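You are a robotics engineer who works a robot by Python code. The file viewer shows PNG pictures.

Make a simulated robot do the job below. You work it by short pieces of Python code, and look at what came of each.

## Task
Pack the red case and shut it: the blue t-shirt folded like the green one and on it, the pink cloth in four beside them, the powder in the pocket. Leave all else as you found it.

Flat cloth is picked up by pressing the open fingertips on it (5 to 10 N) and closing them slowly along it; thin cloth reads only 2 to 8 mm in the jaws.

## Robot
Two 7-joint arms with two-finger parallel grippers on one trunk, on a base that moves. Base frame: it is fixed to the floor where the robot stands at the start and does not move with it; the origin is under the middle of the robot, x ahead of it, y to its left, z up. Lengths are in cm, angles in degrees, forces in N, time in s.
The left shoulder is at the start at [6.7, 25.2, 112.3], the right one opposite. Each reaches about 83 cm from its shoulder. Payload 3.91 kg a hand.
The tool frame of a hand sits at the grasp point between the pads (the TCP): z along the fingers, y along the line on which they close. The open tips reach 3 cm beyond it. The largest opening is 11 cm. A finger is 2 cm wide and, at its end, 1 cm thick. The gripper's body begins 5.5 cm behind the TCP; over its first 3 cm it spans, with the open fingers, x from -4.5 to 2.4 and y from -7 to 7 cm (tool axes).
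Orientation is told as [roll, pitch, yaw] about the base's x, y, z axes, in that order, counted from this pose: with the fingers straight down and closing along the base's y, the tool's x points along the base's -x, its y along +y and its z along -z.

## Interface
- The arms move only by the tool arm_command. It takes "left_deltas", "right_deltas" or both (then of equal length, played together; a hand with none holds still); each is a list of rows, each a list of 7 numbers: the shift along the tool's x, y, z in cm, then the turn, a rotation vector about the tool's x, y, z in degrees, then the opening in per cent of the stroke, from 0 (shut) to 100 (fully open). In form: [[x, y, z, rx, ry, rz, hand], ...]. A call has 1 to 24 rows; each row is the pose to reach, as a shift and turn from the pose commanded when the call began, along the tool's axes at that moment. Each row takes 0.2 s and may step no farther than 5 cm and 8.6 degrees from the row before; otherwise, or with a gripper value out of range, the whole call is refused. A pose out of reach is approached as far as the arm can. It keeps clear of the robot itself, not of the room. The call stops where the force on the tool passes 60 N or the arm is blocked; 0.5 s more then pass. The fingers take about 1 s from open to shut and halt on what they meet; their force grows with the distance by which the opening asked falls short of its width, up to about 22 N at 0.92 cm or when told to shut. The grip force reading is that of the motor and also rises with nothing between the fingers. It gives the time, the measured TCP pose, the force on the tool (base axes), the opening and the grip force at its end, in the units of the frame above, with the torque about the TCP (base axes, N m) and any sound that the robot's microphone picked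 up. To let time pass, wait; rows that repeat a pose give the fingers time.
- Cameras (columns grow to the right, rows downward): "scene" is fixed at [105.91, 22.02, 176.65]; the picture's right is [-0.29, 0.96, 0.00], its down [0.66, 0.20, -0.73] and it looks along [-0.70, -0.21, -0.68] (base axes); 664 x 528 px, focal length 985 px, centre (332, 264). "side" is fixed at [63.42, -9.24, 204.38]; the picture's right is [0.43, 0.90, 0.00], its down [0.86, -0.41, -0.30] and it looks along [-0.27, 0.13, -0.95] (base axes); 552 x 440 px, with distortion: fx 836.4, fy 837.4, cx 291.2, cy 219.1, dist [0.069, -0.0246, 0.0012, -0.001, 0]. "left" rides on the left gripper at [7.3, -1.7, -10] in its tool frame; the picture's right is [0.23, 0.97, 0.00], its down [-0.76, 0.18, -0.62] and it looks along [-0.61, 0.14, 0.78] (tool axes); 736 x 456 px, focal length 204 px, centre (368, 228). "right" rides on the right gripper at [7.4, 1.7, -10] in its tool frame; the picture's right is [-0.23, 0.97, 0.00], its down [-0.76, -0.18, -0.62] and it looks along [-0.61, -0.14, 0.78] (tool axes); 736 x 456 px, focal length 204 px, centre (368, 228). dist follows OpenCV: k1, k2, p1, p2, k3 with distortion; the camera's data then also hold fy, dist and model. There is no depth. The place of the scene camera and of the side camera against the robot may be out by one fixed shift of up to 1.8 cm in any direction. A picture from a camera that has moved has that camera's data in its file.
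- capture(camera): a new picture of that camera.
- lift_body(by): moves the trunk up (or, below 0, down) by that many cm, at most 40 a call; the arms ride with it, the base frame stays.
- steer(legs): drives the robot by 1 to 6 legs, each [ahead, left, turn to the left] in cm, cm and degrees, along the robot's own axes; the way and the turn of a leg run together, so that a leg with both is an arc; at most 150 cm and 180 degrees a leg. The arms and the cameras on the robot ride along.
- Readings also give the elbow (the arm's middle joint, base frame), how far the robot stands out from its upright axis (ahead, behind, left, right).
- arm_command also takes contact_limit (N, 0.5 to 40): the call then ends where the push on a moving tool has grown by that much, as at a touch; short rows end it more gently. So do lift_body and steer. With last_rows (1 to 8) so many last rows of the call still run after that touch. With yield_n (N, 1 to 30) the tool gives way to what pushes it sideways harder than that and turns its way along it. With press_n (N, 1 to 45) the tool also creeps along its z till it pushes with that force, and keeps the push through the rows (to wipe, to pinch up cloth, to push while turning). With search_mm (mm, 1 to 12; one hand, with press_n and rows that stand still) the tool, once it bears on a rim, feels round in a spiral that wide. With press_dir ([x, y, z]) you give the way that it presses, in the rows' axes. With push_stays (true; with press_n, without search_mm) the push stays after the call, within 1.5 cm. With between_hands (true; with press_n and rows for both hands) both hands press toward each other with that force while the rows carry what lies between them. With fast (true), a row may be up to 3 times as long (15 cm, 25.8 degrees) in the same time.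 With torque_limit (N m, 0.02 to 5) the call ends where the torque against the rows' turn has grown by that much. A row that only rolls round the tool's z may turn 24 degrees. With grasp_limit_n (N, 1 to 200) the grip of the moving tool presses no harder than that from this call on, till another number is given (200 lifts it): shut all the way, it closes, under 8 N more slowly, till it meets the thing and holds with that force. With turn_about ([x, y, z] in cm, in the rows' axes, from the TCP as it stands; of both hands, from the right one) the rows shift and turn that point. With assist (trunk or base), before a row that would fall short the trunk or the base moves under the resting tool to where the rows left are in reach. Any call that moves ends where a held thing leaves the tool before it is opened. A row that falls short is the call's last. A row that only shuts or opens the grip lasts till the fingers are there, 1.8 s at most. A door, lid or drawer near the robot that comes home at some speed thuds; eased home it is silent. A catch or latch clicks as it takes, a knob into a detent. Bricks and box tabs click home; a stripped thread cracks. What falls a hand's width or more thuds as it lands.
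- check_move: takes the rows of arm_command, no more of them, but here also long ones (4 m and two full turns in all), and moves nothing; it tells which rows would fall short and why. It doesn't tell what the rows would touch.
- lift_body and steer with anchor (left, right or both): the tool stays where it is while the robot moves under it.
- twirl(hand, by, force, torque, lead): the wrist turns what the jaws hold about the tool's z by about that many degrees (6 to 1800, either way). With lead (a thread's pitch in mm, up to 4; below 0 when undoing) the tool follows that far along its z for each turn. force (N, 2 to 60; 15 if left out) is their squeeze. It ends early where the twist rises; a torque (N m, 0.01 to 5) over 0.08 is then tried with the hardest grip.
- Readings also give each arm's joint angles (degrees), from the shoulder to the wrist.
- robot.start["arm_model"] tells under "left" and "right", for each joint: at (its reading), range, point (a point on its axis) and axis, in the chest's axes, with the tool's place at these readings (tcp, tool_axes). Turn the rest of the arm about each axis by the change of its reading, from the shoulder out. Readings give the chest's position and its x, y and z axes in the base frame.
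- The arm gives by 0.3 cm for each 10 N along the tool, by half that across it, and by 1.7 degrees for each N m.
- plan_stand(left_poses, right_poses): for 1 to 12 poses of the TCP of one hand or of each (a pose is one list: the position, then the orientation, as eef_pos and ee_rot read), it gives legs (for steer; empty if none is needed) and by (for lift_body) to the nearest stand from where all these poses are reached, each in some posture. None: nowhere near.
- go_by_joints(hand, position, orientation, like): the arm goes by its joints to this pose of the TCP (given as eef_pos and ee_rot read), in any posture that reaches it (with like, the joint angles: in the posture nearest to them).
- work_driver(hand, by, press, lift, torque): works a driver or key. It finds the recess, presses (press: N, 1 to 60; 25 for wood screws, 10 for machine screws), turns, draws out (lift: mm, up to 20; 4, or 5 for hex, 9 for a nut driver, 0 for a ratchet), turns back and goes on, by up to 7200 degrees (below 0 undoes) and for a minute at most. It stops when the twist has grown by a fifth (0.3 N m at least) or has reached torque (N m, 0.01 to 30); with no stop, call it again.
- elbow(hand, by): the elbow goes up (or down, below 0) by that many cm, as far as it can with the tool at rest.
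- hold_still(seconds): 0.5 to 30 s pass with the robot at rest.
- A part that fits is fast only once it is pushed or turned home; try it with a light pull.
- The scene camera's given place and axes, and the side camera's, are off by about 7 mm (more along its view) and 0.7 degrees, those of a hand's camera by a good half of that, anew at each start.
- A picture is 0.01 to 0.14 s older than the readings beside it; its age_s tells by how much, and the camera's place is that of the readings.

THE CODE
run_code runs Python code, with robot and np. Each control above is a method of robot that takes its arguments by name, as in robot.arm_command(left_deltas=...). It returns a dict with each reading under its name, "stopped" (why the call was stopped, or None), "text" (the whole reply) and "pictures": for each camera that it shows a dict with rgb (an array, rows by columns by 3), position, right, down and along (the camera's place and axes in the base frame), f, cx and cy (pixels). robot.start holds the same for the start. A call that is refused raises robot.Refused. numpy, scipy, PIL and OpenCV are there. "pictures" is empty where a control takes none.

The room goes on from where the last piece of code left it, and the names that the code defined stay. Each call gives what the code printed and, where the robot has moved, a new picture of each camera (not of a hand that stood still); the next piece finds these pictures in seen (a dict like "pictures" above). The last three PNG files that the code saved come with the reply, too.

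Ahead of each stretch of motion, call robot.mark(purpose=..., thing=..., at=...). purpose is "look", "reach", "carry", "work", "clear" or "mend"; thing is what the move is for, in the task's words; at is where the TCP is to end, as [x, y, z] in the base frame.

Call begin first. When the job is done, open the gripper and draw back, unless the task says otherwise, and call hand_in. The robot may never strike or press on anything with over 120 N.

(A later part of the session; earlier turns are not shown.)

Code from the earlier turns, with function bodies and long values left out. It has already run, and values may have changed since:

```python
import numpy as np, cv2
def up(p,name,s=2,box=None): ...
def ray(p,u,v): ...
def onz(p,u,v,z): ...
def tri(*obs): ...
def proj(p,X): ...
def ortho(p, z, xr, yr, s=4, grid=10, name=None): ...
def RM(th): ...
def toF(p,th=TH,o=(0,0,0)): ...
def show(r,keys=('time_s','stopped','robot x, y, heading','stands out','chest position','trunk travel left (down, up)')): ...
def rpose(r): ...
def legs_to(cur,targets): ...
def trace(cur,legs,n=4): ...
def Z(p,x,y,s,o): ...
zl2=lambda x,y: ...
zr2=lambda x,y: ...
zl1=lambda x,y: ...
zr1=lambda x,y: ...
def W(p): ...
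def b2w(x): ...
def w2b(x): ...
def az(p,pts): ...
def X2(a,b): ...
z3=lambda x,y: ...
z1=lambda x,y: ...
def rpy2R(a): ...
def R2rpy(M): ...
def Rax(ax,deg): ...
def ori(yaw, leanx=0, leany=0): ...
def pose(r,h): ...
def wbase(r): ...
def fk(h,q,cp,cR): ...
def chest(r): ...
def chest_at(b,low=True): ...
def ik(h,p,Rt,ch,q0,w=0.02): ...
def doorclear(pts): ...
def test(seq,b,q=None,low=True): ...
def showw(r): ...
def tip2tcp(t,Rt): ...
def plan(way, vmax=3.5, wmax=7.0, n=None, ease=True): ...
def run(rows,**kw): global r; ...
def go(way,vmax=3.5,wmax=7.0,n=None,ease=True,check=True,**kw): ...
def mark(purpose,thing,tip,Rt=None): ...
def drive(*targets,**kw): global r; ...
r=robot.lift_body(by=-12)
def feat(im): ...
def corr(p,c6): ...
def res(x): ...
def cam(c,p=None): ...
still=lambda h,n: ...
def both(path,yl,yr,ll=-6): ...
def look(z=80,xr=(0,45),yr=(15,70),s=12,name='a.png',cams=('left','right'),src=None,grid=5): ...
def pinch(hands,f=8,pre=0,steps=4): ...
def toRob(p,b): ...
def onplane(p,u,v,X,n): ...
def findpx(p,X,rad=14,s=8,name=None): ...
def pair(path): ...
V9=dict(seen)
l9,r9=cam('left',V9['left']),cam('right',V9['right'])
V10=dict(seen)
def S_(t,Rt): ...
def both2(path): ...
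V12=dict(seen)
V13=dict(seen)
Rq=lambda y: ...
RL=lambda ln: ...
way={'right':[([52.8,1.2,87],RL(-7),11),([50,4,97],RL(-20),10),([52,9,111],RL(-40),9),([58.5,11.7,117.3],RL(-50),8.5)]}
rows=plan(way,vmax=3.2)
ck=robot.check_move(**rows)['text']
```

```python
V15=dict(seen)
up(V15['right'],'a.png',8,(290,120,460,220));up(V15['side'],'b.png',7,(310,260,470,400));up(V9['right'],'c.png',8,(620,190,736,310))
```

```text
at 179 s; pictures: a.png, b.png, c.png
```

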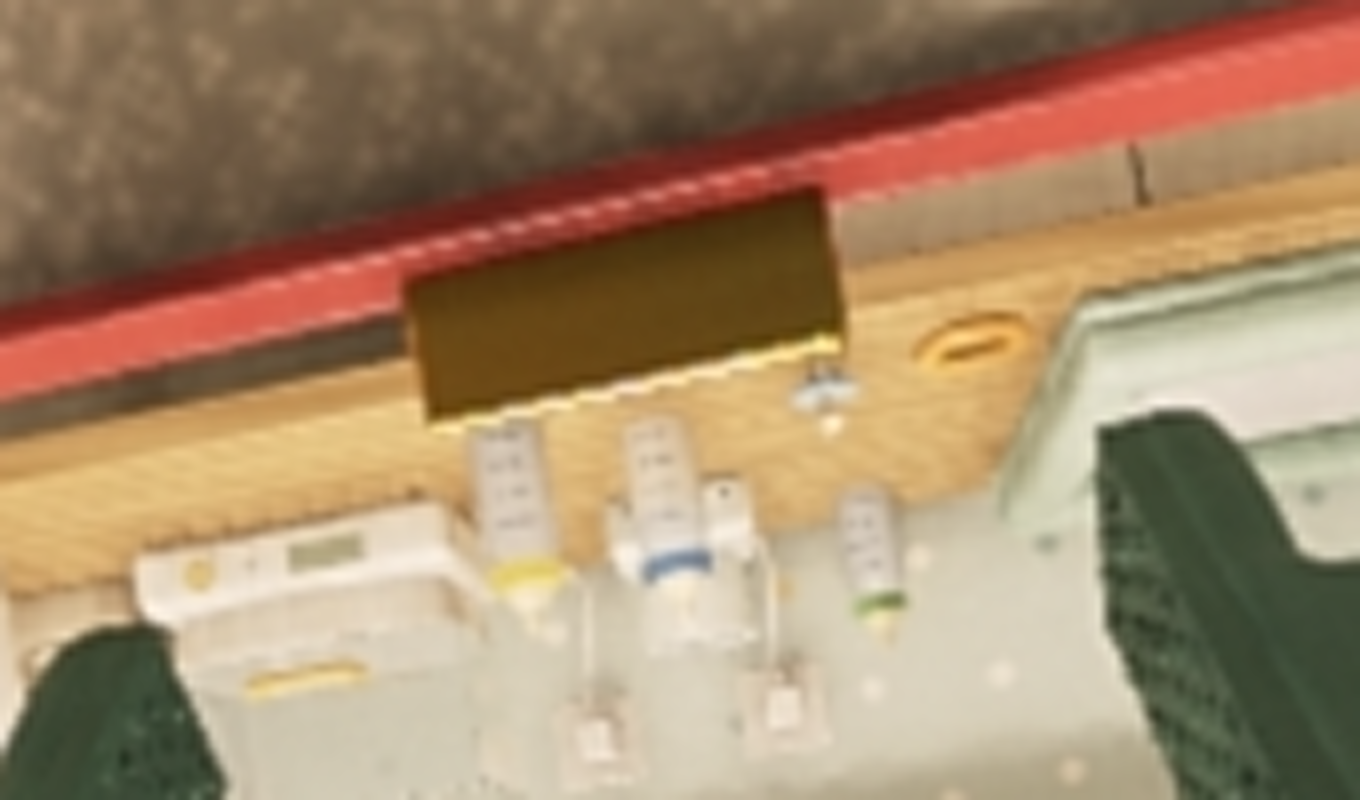

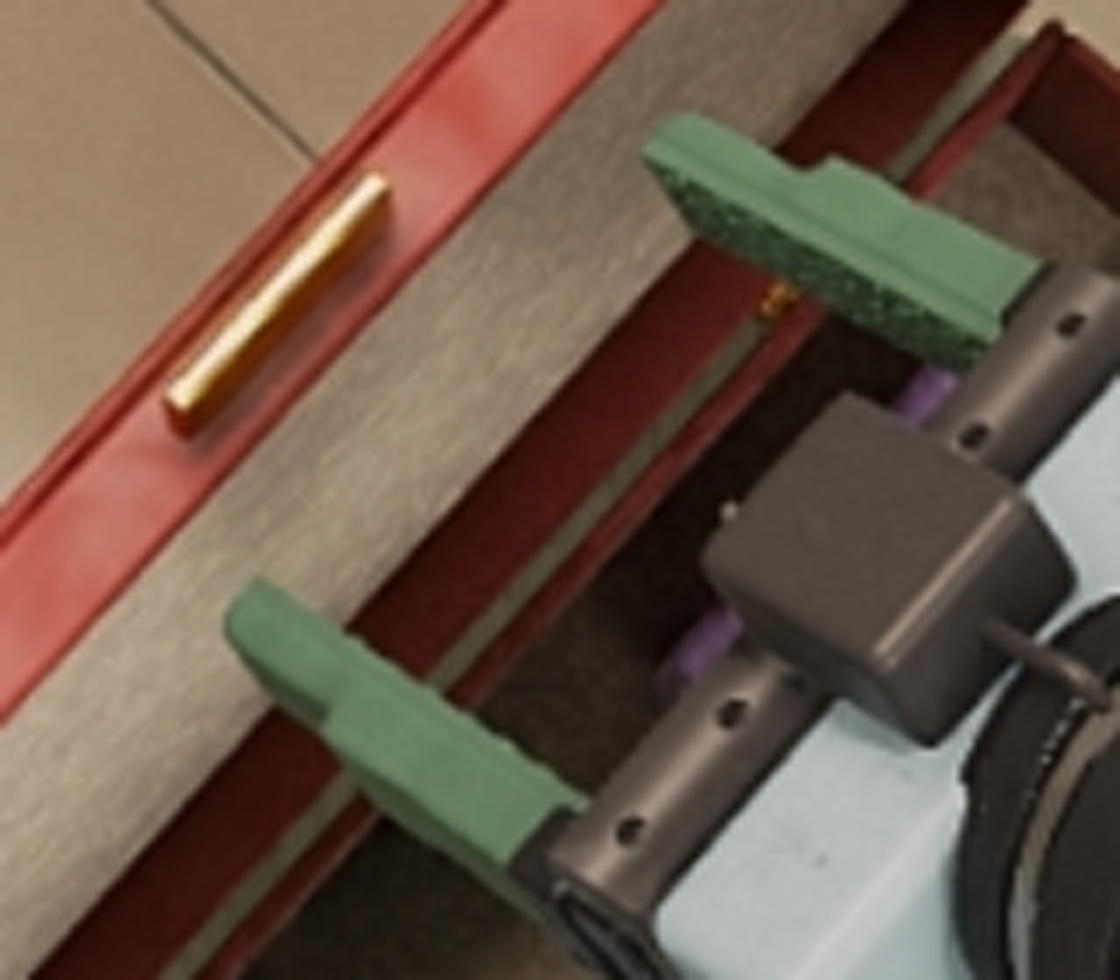

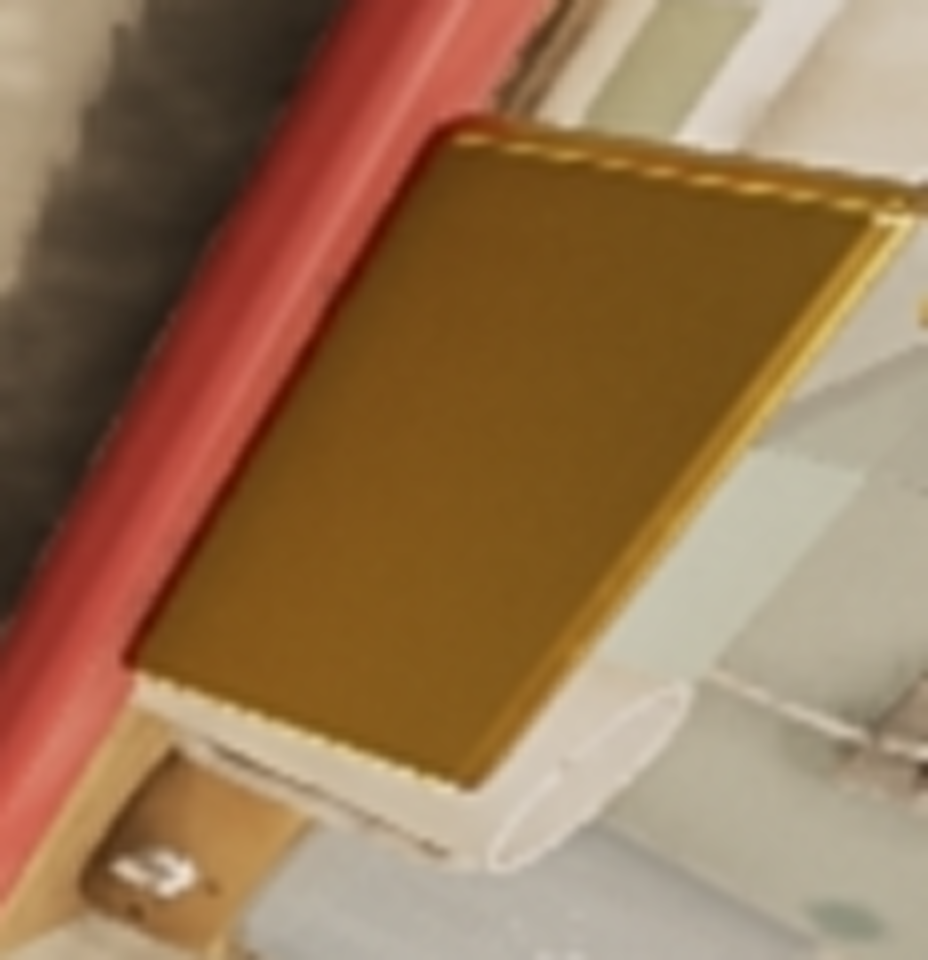

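```python
r15=cam('right',V15['right']);D15=cam('side',V15['side'])
za=lambda x,y:(r15,290+x/8,120+y/8)
zb_=lambda x,y:(310+x/7,260+y/7)
p,Rt=pose(r,'right')
# upper tip corners (tool -x side), inner faces
pr_=[proj(D15,p+Rt@np.array([-0.9,s*4.21,3])) for s in(1,-1)];ob_=[np.array(zb_(258,577)),np.array(zb_(643,150))]
print('side px offset',[ (o-q).round(1) for o,q in zip(ob_,pr_)])
D15c=dict(D15);off=np.mean([o-q for o,q in zip(ob_,pr_)],0);D15c['cx']+=off[0];D15c['cy']+=off[1]
zb=lambda x,y:(D15c,*zb_(x,y));r9s=dict(r9);r9s['position']=r9['position']+np.array([-.15,0,0]);zc=lambda x,y:(r9s,620+x/8,190+y/8)
print('tab root +y',tri(za(822,185),zb(188,436),zc(445,130)))
print('tab root -y',tri(za(405,278),zb(397,208),zc(128,665)))
print('tab top +y',tri(za(842,345),zb(178,410),zc(905,212)))
print('tab top -y',tri(za(428,425),zb(388,183),zc(478,795)))
print('lid corner -y',tri((r15,166,189),(D15c,473,183)))
print('hinge -y',tri((cam('right',V13['right']),508,177),(cam('right',V12['right']),524,125),(D15c,426,297),(cam('left',V12['left']),477,207)))
print('hinge +y',tri((cam('right',V10['right']),578,118),(cam('left',V13['left']),517,214),(D15c,301,433)))
for nm,X in[('fingertip R',p+Rt@np.array([0.9,4.21,3])),('L',p+Rt@np.array([0.9,-4.21,3]))]: print(nm,proj(r15,X),'obs',(290+1098/8,120+428/8),(290+168/8,120+628/8))
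```

```text
side px offset [array([9.5, 3.4]), array([10.4, -0.4])]
tab root +y (array([ 61.92,  14.53, 112.1 ]), [0.02, 0.11, 0.1])
tab root -y (array([ 62.18,   9.64, 112.07]), [0.15, 0.26, 0.12])
tab top +y (array([ 62.16,  14.54, 113.75]), [0.07, 0.05, 0.09])
tab top -y (array([ 62.36,   9.69, 113.74]), [0.07, 0.14, 0.1])
lid corner -y (array([ 62.29,  -8.79, 111.68]), [0.09, 0.09])
hinge -y (array([58.99, -0.48, 86.18]), [0.58, 0.18, 1.37, 2.01])
hinge +y (array([57.29, 25.14, 86.73]), [0.06, 0.66, 0.65])
fingertip R [424.71349292 177.74809857] obs (427.25, 173.5) (311.0, 198.5)
L [306.4025782 201.2763305] obs (427.25, 173.5) (311.0, 198.5)
at 179 s; pictures: none, as the robot has not moved
```

```python
mark('reach','lid of the red case',[63.25,12.1,113])
go({'right':[([61.5,12.1,114.7],RL(-50),7),([63.25,12.1,113.05],RL(-50),6.5)]},vmax=1.3)
if abs(r['right_force'][2])<3:
    run({'right_deltas':[[0,0,0,0,0,0,0]]*3})
up(cam('right'),'a.png',6,(290,130,460,270));up(cam('side'),'b.png',7,(310,260,430,370))
```

```text
rows 7
check: every row is in reach
t 180.2 stopped None base [-18.2  23.4  -0.1]
left [ 31.53  44.97 101.03] tip [31.96 44.98 98.06] [  3.   -7.6 -20.2] F [ 0.1 -0.   0.1] gap 4.9 0.1 elb [ 13.  71. 113.] [116.9, 47.2, -75.7, 111.4, 86.8, -99.5, 43.3]
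right [ 60.92  12.09 115.  ] tip [ 63.22  12.15 113.07] [  0.3 -49.9   1. ] F [ 0.3 -0.   0.3] gap 6.49 0.1 elb [ 21.  -4. 120.] [129.6, 8.5, -83.3, 45.4, -117.8, 63.9, -139.9]
  > right joints allow a turn about the tool's z of: [330.0, -30.0]
  > stops so far: 1
t 181.2 stopped None base [-18.2  23.4  -0.1]
left [ 31.52  44.94 101.03] tip [31.95 44.95 98.06] [  3.   -7.6 -20.2] F [ 0.1 -0.   0. ] gap 4.9 0.2 elb [ 13.  71. 113.] [116.9, 47.2, -75.7, 111.4, 86.8, -99.4, 43.3]
right [ 60.93  11.97 114.99] tip [ 63.22  12.03 113.06] [  0.3 -49.9   1.1] F [ 0.2 -2.4  0.4] gap 4.96 22.5 elb [ 21.  -4. 120.] [129.6, 8.6, -83.3, 45.5, -117.8, 63.9, -140.0]
  > right joints allow a turn about the tool's z of: [330.0, -30.0]
  > stops so far: 1
at 181 s; pictures: scene, right, side, a.png, b.png
```

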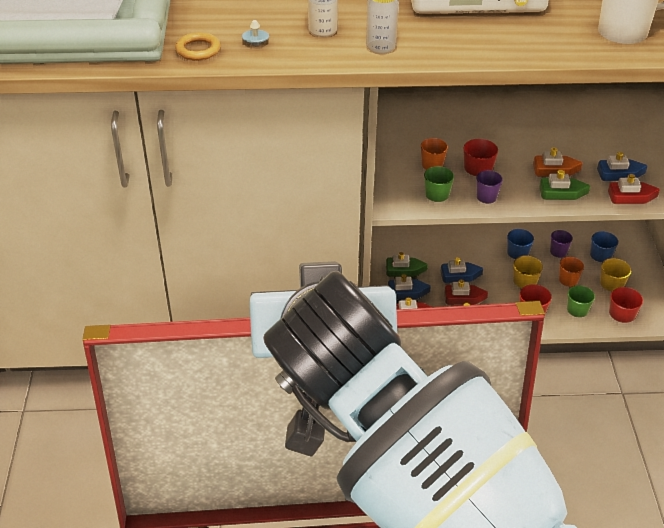

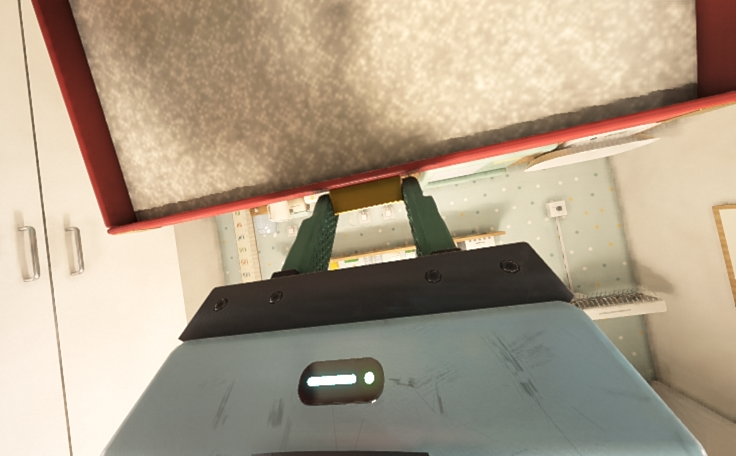

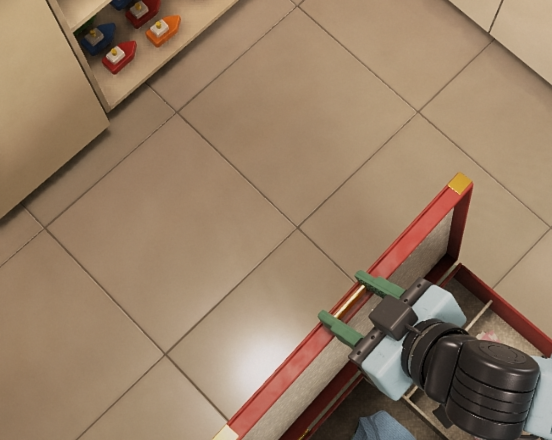

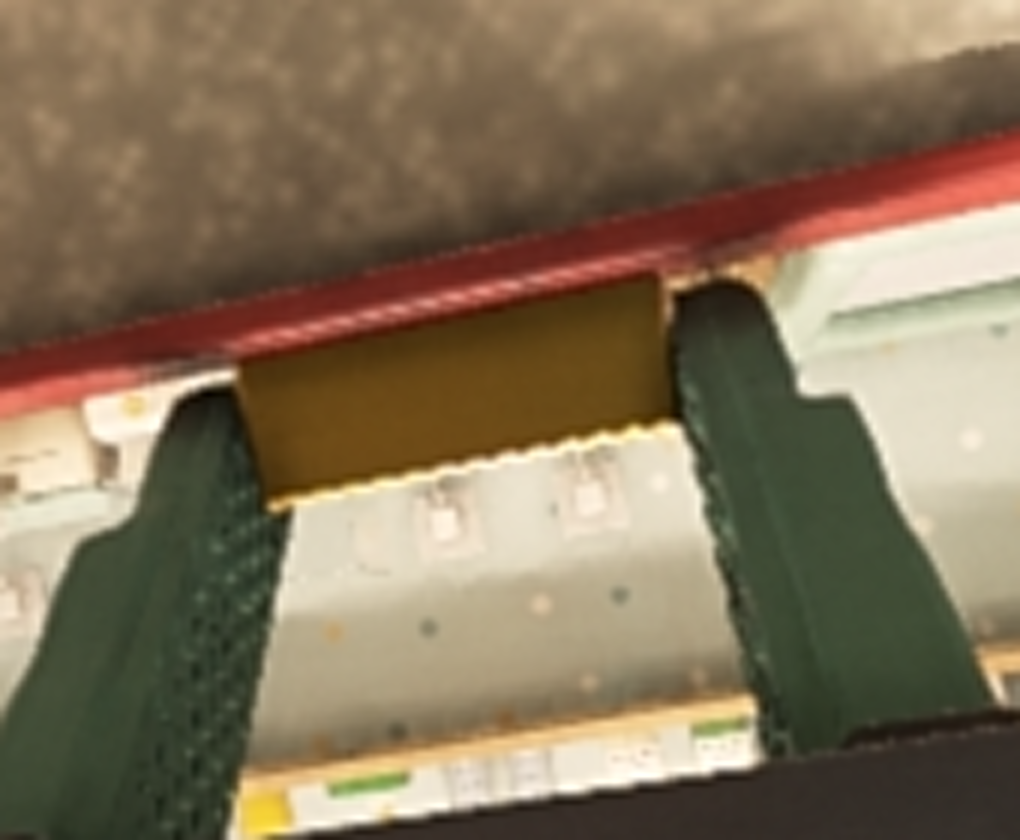

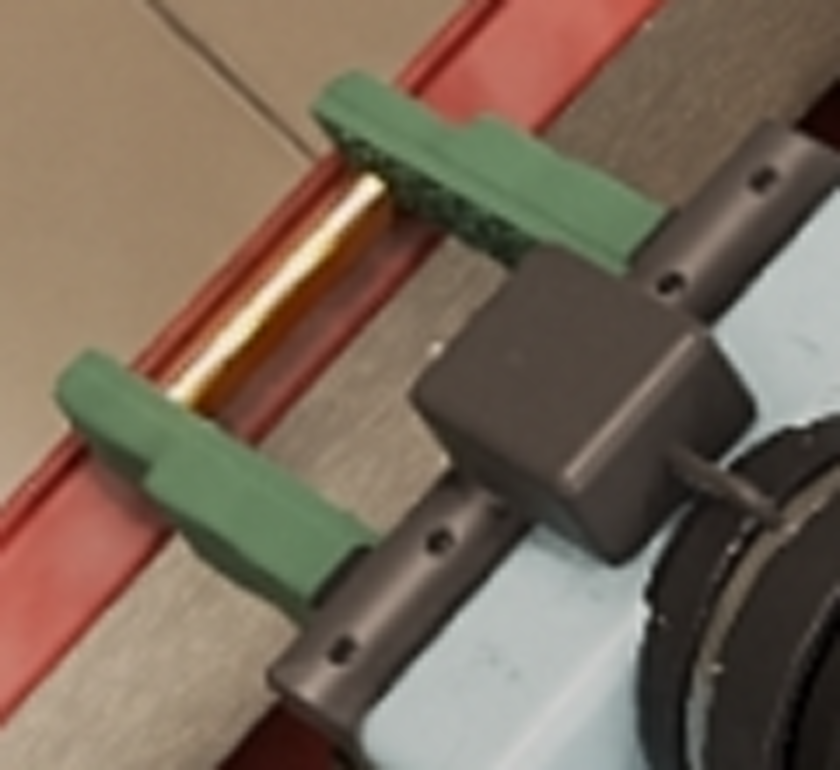

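```python
HX,HZ=57.55,86.3
c0=np.array([62.35,12.0,113.25]);offt=RL(-50).T@(np.array([63.22,12.0,113.06])-c0)
rad=np.hypot(c0[0]-HX,c0[2]-HZ);a0=np.degrees(np.arctan2(c0[0]-HX,c0[2]-HZ))
def lidpose(a,dr=0):
    # a: degrees closed from the open position
    t=np.radians(a0-a);x=HX+(rad+dr)*np.sin(t);c=np.array([x,12.0+(x-c0[0])*.023,HZ+(rad+dr)*np.cos(t)])
    Rt=RL(-50-8*a/98);return (c+Rt@offt,Rt,0)
full=plan({'right':[lidpose(a) for a in np.linspace(7,98,14)]},vmax=3);print(robot.check_move(**full)['text'])
mark('work','lid of the red case',lidpose(98)[0])
go({'right':[lidpose(a) for a in(7,14,21,28)]},vmax=1.5,check=False)
```

```text
every row is in reach
rows 11
t 183.9 stopped None base [-18.2  23.4  -0.1]
left [ 31.54  44.96 101.03] tip [31.96 44.97 98.06] [  3.   -7.6 -20.2] F [0. 0. 0.] gap 4.9 0.0 elb [ 13.  71. 113.] [116.9, 47.2, -75.7, 111.4, 86.8, -99.4, 43.3]
right [ 47.69  11.65 114.04] tip [ 50.07  11.69 112.21] [ -0.  -52.5   1.1] F [ 1.6 -2.9 -0.1] gap 5.0 21.8 elb [ 18. -15. 120.] [131.0, 28.3, -85.3, 94.2, -125.5, 77.9, -112.8]
  > right joints allow a turn about the tool's z of: [320.0, -70.0]
  > stops so far: 1
at 184 s; pictures: scene, right, side
```

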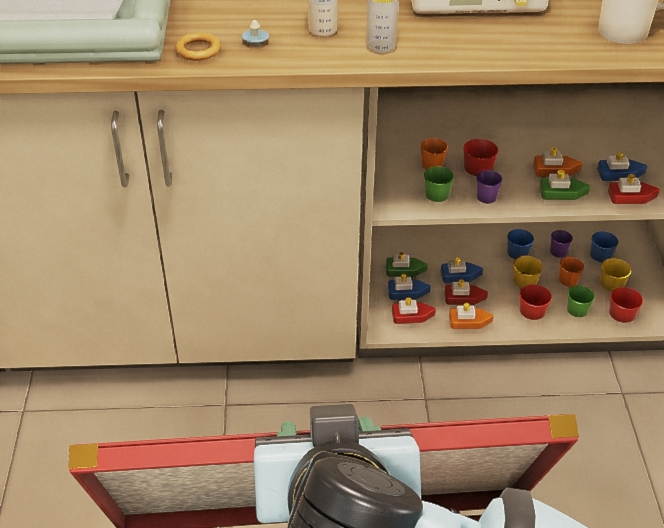

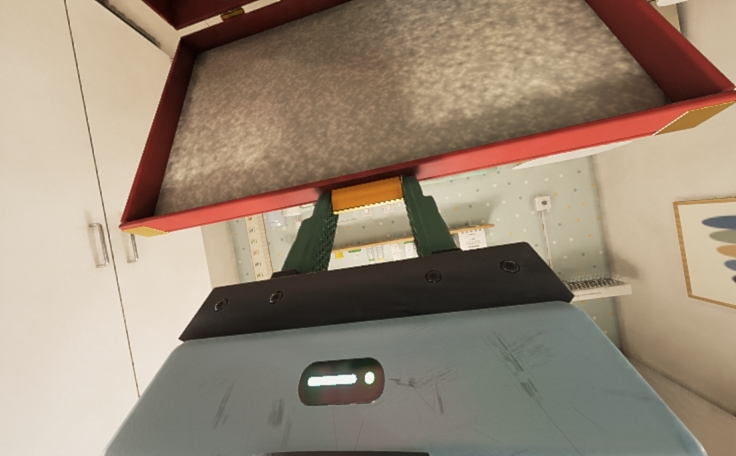

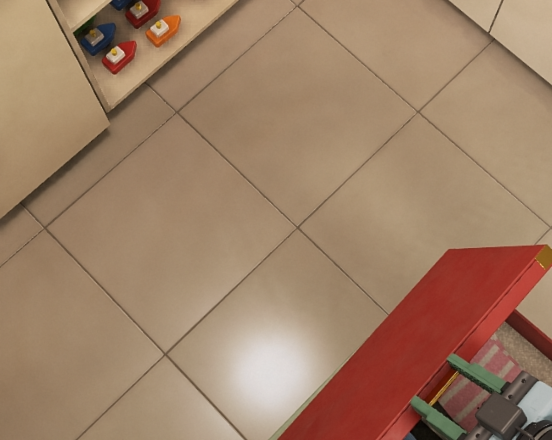

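```python
def lp(a,dr=0):
    t,Rt,g=lidpose(a,dr);return (t+[0,-.12,0],Rt,g)
go({'right':[lp(a) for a in(35,42,49,56,63,70,77)]},vmax=1.8,check=False)
```

```text
rows 16
t 187.5 stopped None base [-18.2  23.4  -0.1]
left [ 31.52  44.97 101.02] tip [31.94 44.98 98.05] [  3.   -7.6 -20.2] F [-0.  -0.1  0.1] gap 4.9 0.1 elb [ 13.  71. 113.] [116.6, 47.2, -75.9, 111.4, 86.6, -99.2, 43.2]
right [30.67 11.08 98.71] tip [33.18 11.14 97.07] [ -0.2 -56.8   1.6] F [ 1.3 -1.   0.9] gap 5.0 22.5 elb [ 17. -20. 112.] [117.8, 37.2, -97.7, 136.2, -151.6, 93.6, -81.4]
  > right joints allow a turn about the tool's z of: [280.0, -140.0]
  > stops so far: 1
at 188 s; pictures: scene, right, side
```

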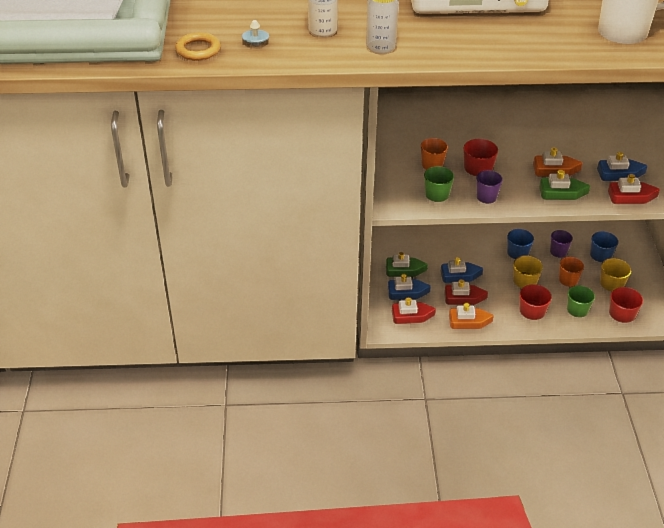

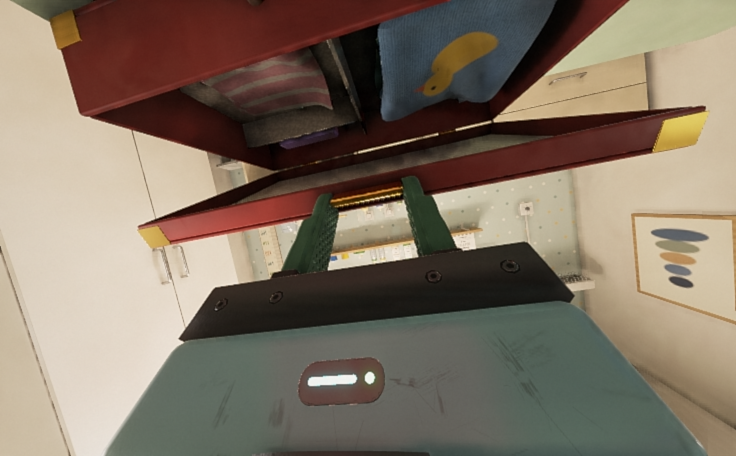

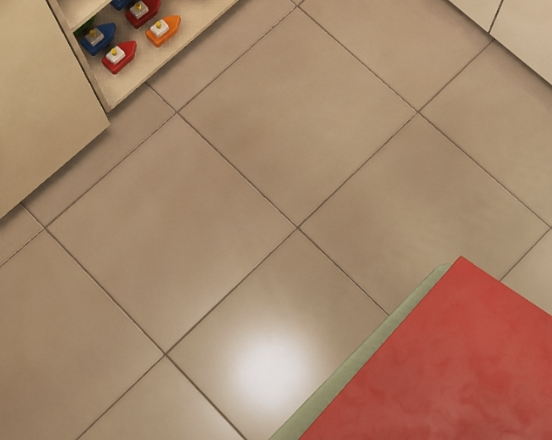

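```python
go({'right':[lp(a) for a in(83,88,93)]},vmax=1.5)
go({'right':[lp(a) for a in(96,98,100)]},n=10,ease=False,check=False,contact_limit=6)
```

```text
rows 8
check: every row is in reach
t 189.5 stopped None base [-18.2  23.4  -0.1]
left [ 31.51  44.96 101.05] tip [31.94 44.97 98.08] [  3.   -7.6 -20.2] F [-0.2 -0.3  0.2] gap 4.9 0.0 elb [ 13.  71. 113.] [116.8, 47.2, -75.8, 111.4, 86.7, -99.4, 43.3]
right [28.5  11.07 91.27] tip [31.03 11.12 89.66] [ -0.3 -57.5   1.6] F [-1.2 -2.   1.1] gap 5.0 21.6 elb [ 17. -19. 109.] [113.3, 34.7, -110.3, 136.4, -164.8, 93.9, -72.3]
  > right joints allow a turn about the tool's z of: [240.0, -140.0]
  > stops so far: 1
rows 10
t 191.2 stopped stopped in row 6 (right hand): the force on the tool changed by as much as was asked; the commanded pose now lies on the row's line, as far along as the tool got base [-18.2  23.4  -0.1]
left [ 31.46  44.99 101.05] tip [31.89 45.   98.08] [  3.   -7.6 -20.2] F [-0.3  0.1  0.2] gap 4.9 0.0 elb [ 13.  71. 113.] [116.8, 47.2, -75.8, 111.4, 86.7, -99.4, 43.3]
right [28.5  11.1  90.03] tip [31.05 11.16 88.44] [  0.  -57.9   1.4] F [-3.  -0.5  3.9] gap 5.0 21.9 elb [ 18. -17. 112.] [119.7, 31.2, -119.6, 135.4, -164.6, 91.6, -63.9]
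  > right joints allow a turn about the tool's z of: [230.0, -140.0]
  > heard: thud
  > stops so far: 1
  > stopped in row 6 (right hand): the force on the tool changed by as much as was asked; the commanded pose now lies on the row's line, as far along as the tool got
at 191 s; pictures: scene, right, side
```

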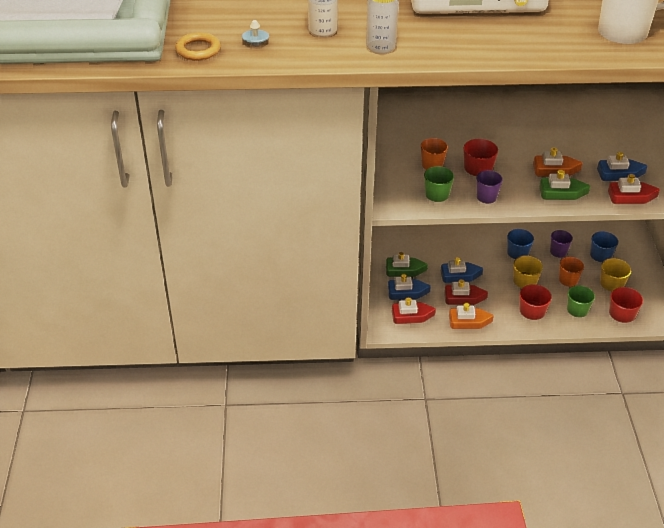

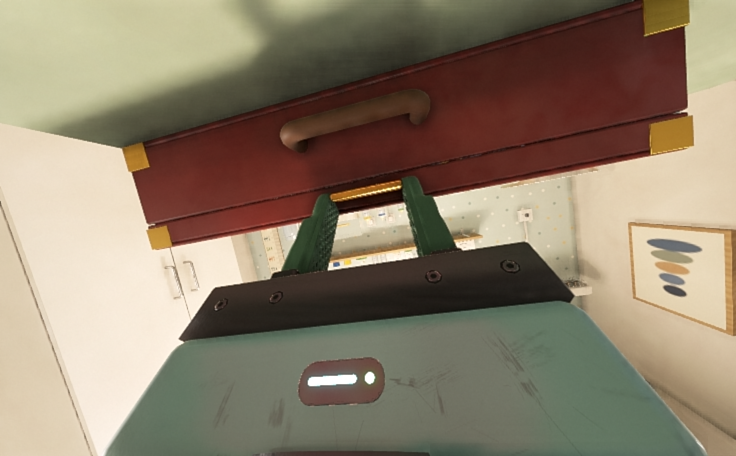

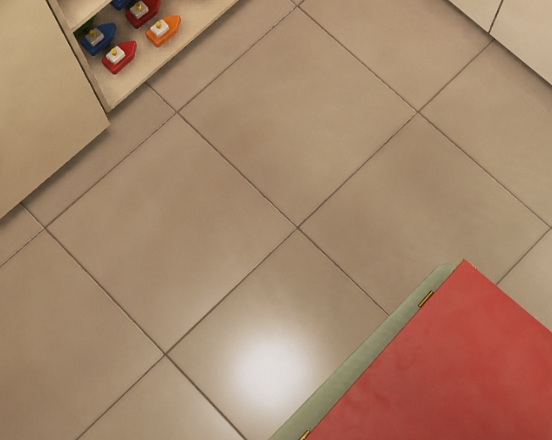

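```python
V16=dict(seen);l16=robot.capture(camera='left')['pictures']['left']
up(V16['right'],'a.png',5,(440,0,720,200));up(V16['right'],'b.png',5,(110,120,360,260));up(l16,'c.png',4,(0,100,340,340))
p=cam('right',V16['right'])
def onx(p,u,v):
    o,d=ray(p,u,v);n=np.array([1,.023,0]);X=np.array([31.9,12,0]);return (o+d*((X-o)@n)/(d@n)).round(2)
for q in[(687,110),(690,115),(693,146),(689,0),(146,223),(147,227),(153,249),(122,147)]: print(q,onx(p,*q))
```

```text
(687, 110) [31.45 31.71 86.63]
(690, 115) [31.44 31.86 86.96]
(693, 146) [31.44 31.98 88.87]
(689, 0) [31.44 31.93 80.48]
(146, 223) [32.37 -8.61 86.68]
(147, 227) [32.37 -8.63 87.04]
(153, 249) [32.38 -8.69 89.05]
(122, 147) [32.38 -8.73 80.04]
at 191 s; pictures: a.png, b.png, c.png
```

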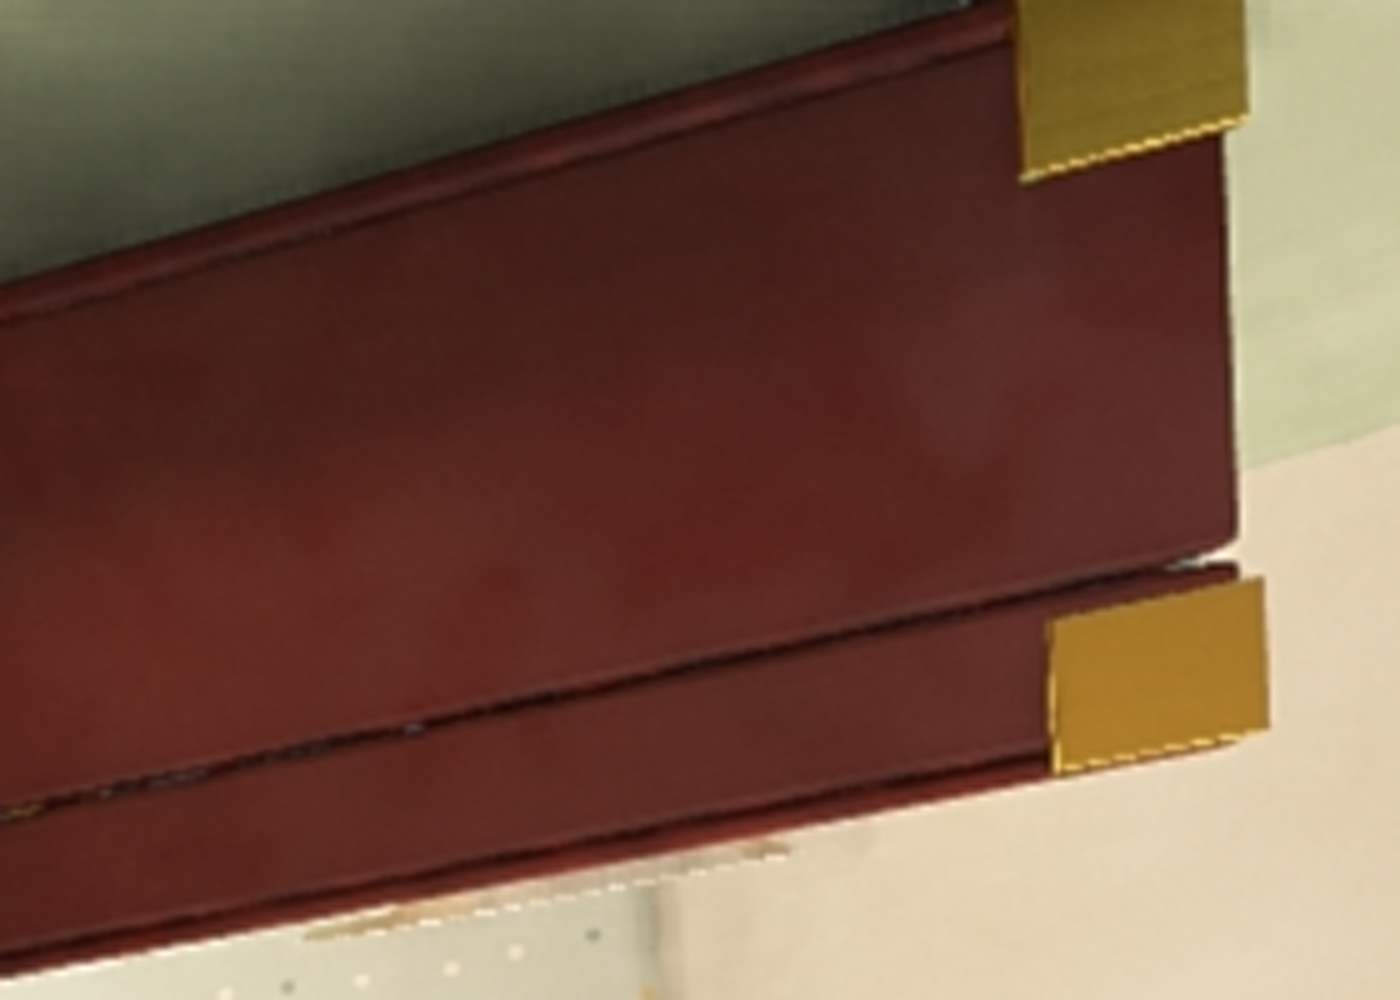

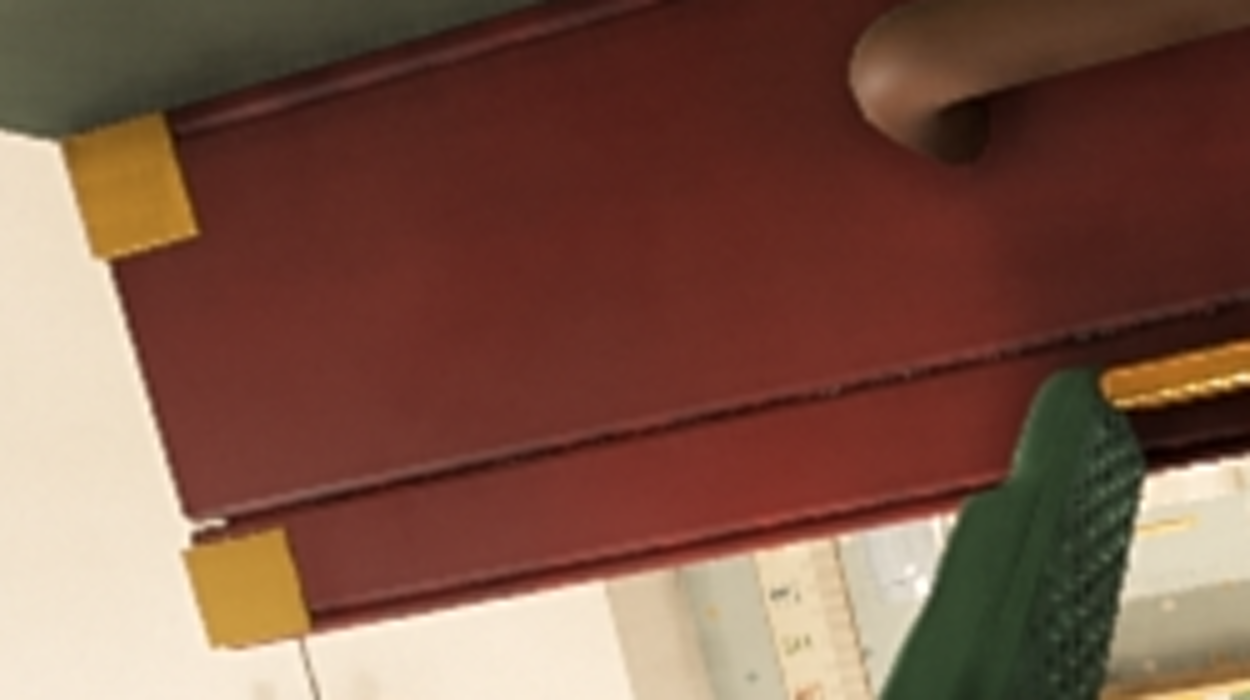

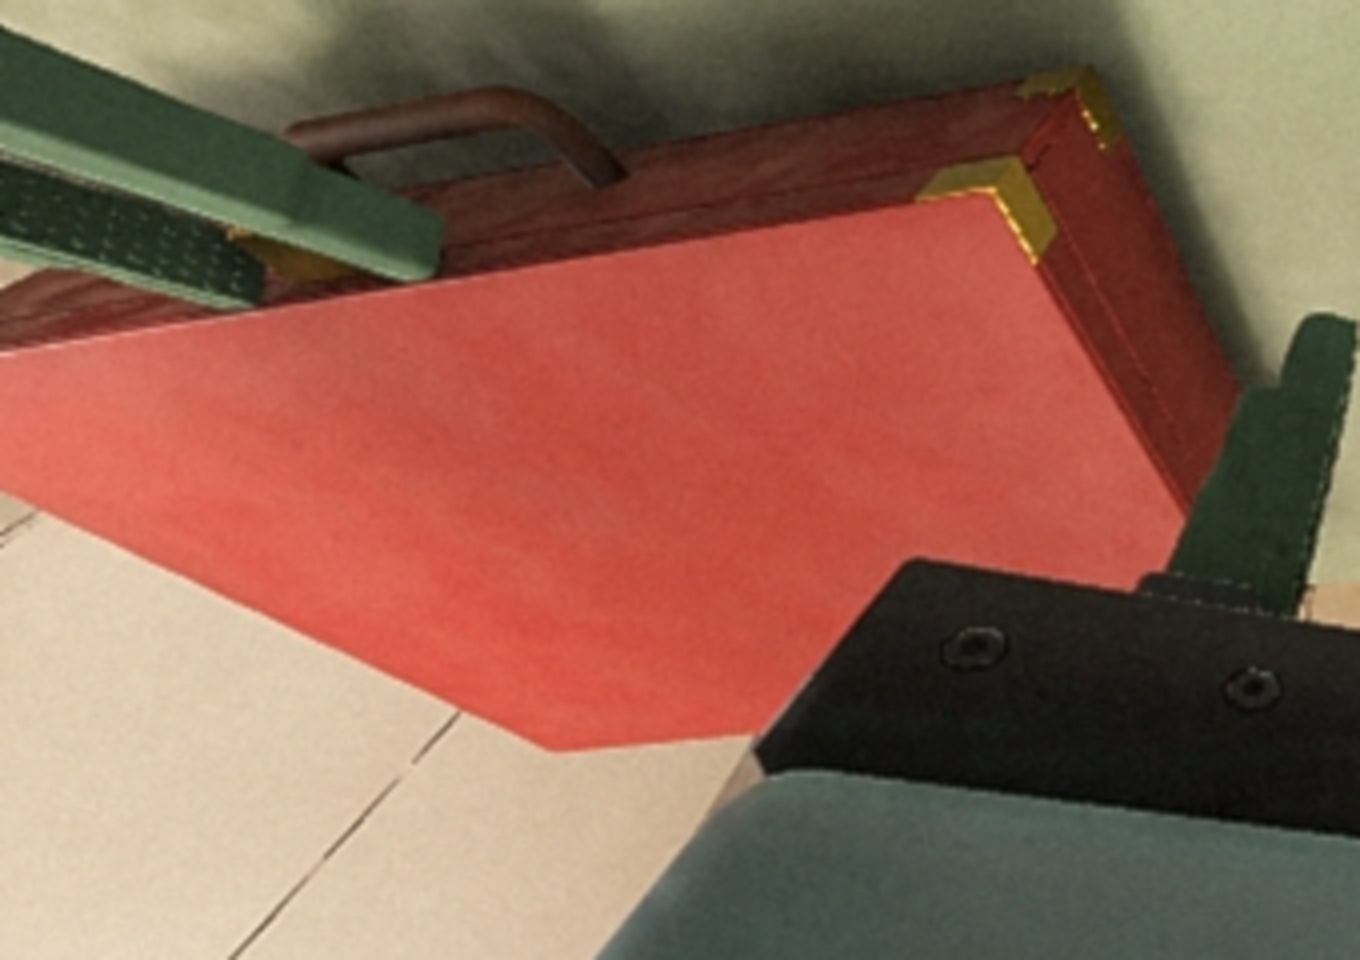

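```python
p,Rt=pose(r,'right');t=p+3*Rt[:,2]
go({'right':[(t+[-.1,0,-.5],Rt,0)]},n=4,ease=False,check=False,contact_limit=9)
up(np.vstack([V16['right']['rgb'][90:200,440:720],robot.capture(camera='right')['pictures']['right']['rgb'][90:200,440:720]]),'a.png',5)
```

```text
rows 4
t 192.7 stopped stopped in row 4 (right hand): the force on the tool changed by as much as was asked; the commanded pose now lies on the row's line, as far along as the tool got base [-18.2  23.4  -0.1]
left [ 31.5   44.96 101.1 ] tip [31.92 44.97 98.13] [  3.   -7.6 -20.2] F [-0.1  0.1  0.1] gap 4.9 0.0 elb [ 13.  71. 113.] [116.8, 47.2, -75.7, 111.4, 86.8, -99.5, 43.3]
right [28.5  11.11 90.03] tip [31.04 11.17 88.44] [  0.1 -58.    1.3] F [-1.9 -0.9  3.7] gap 4.98 22.3 elb [ 18. -17. 113.] [121.6, 30.1, -121.6, 135.5, -164.1, 91.3, -61.9]
  > right joints allow a turn about the tool's z of: [230.0, -140.0]
  > stops so far: 1
  > stopped in row 4 (right hand): the force on the tool changed by as much as was asked; the commanded pose now lies on the row's line, as far along as the tool got
at 193 s; pictures: scene, side, a.png
```

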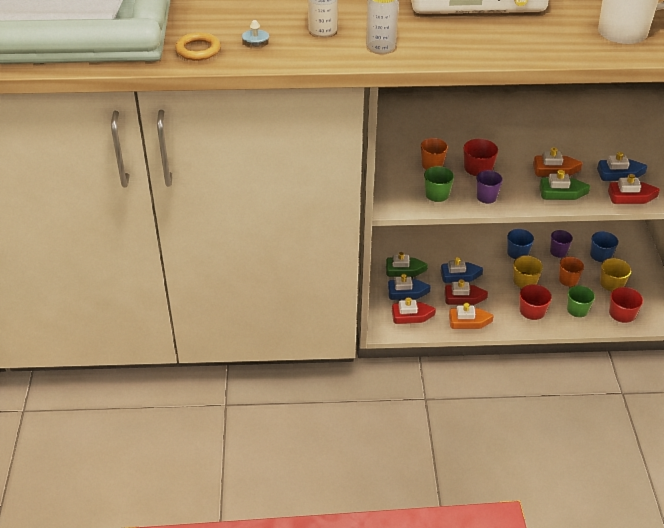

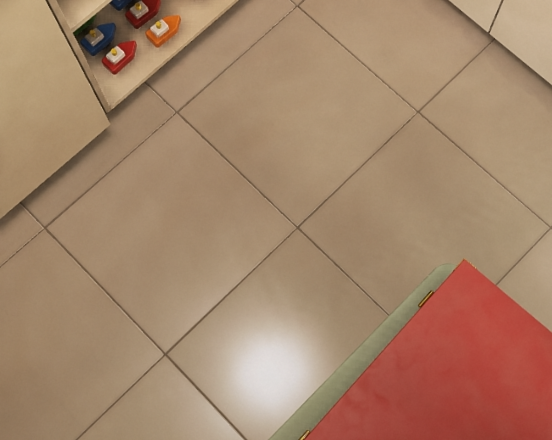

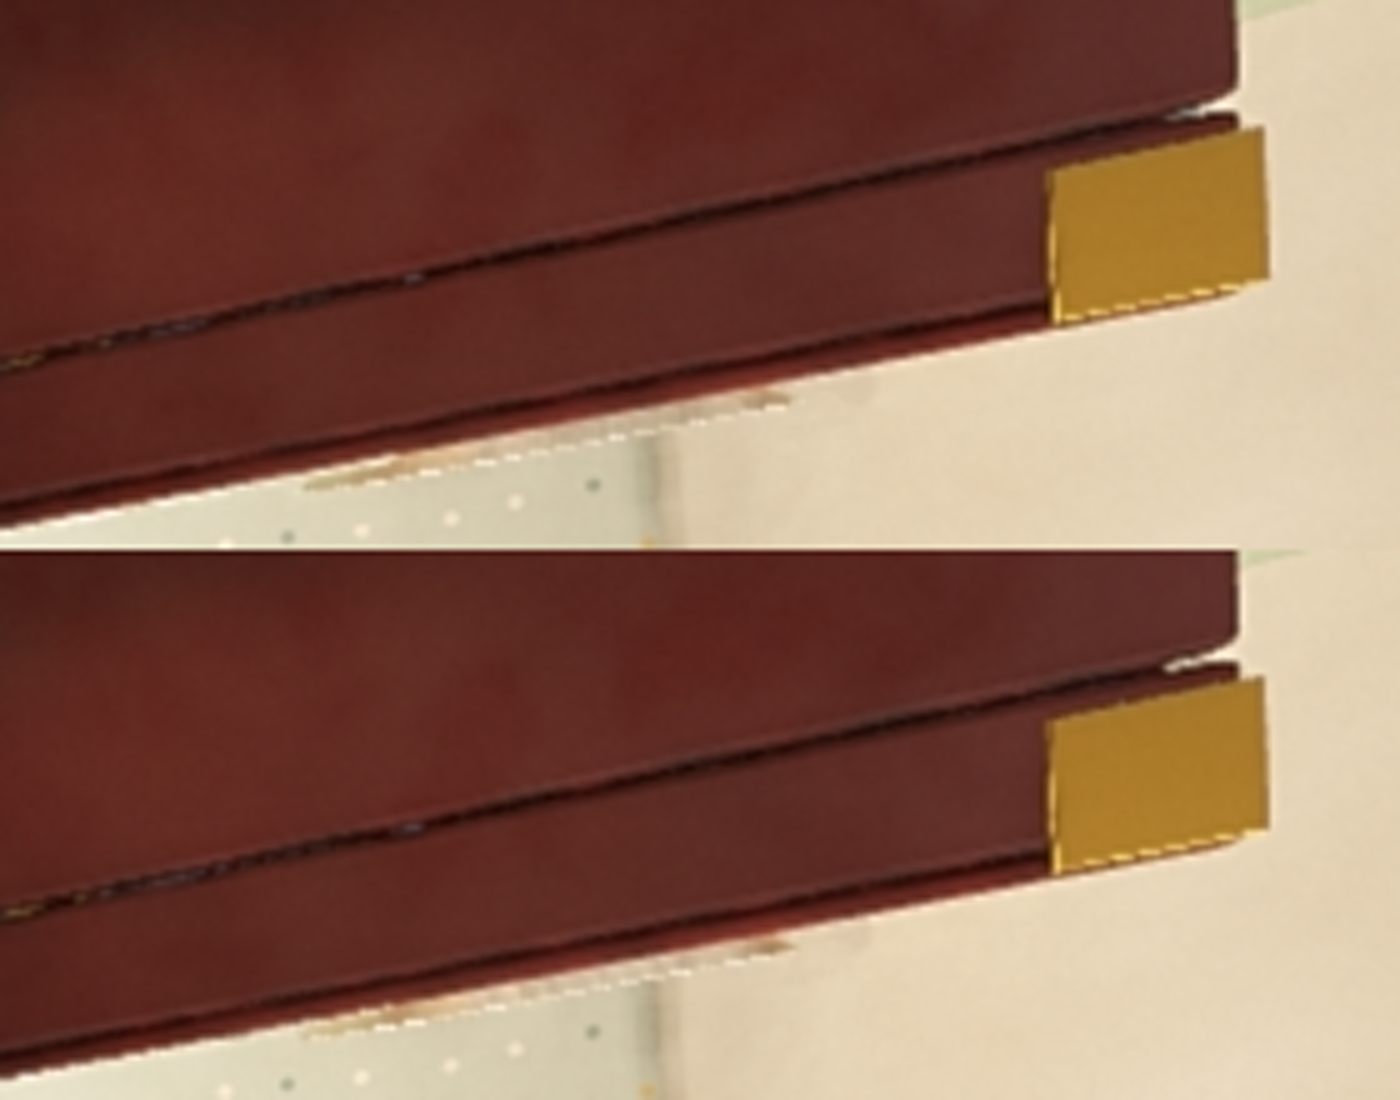

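```python
mark('clear','red case',[24,7,102])
run({'right_deltas':[[0,0,0,0,0,0,7/11*100]]})
way={'right':[([28.3,11,91],RL(-48),9),([24,7,102],RL(-18),11)],'left':[(None,None,8),(None,None,11)]}
rows=plan(way,vmax=2.6,wmax=5);ck=robot.check_move(**rows)['text'];print(len(rows['right_deltas']),ck)
if 'every row is in reach' in ck:
    run(rows);look(89.2,(20,65),(-15,45),10,cams=('left','right','side'))
```

```text
t 193.8 stopped None base [-18.2  23.4  -0.1]
left [ 31.55  44.96 101.08] tip [31.97 44.97 98.11] [  3.   -7.6 -20.2] F [-0.1  0.   0.2] gap 4.9 0.1 elb [ 13.  71. 113.] [116.8, 47.2, -75.7, 111.4, 86.8, -99.4, 43.3]
right [28.49 11.11 90.02] tip [31.03 11.16 88.43] [ -0.  -58.    1.3] F [ 0.3 -0.   0.3] gap 6.99 0.1 elb [ 18. -17. 113.] [121.6, 30.2, -121.6, 135.6, -164.1, 91.4, -61.9]
  > right joints allow a turn about the tool's z of: [230.0, -140.0]
  > stops so far: 1
11 every row is in reach
t 196.5 stopped None base [-18.2  23.4  -0.1]
left [ 31.54  44.98 101.06] tip [31.97 44.99 98.09] [  3.   -7.6 -20.2] F [-0.1  0.1  0.2] gap 10.88 0.1 elb [ 13.  71. 113.] [116.9, 47.2, -75.7, 111.4, 86.9, -99.5, 43.2]
right [ 23.55   6.94 104.83] tip [ 24.44   6.98 101.97] [  0.4 -17.3   1.4] F [-0.  -0.3  0.3] gap 10.98 0.1 elb [ 12. -24. 123.] [143.1, 45.0, -96.1, 130.3, -86.0, 85.1, -96.6]
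  > left joints allow a turn about the tool's z of: [210.0, -130.0]
  > right joints allow a turn about the tool's z of: [270.0, -70.0]
  > stops so far: 1
at 196 s; pictures: scene, right, left, side, a.png
```

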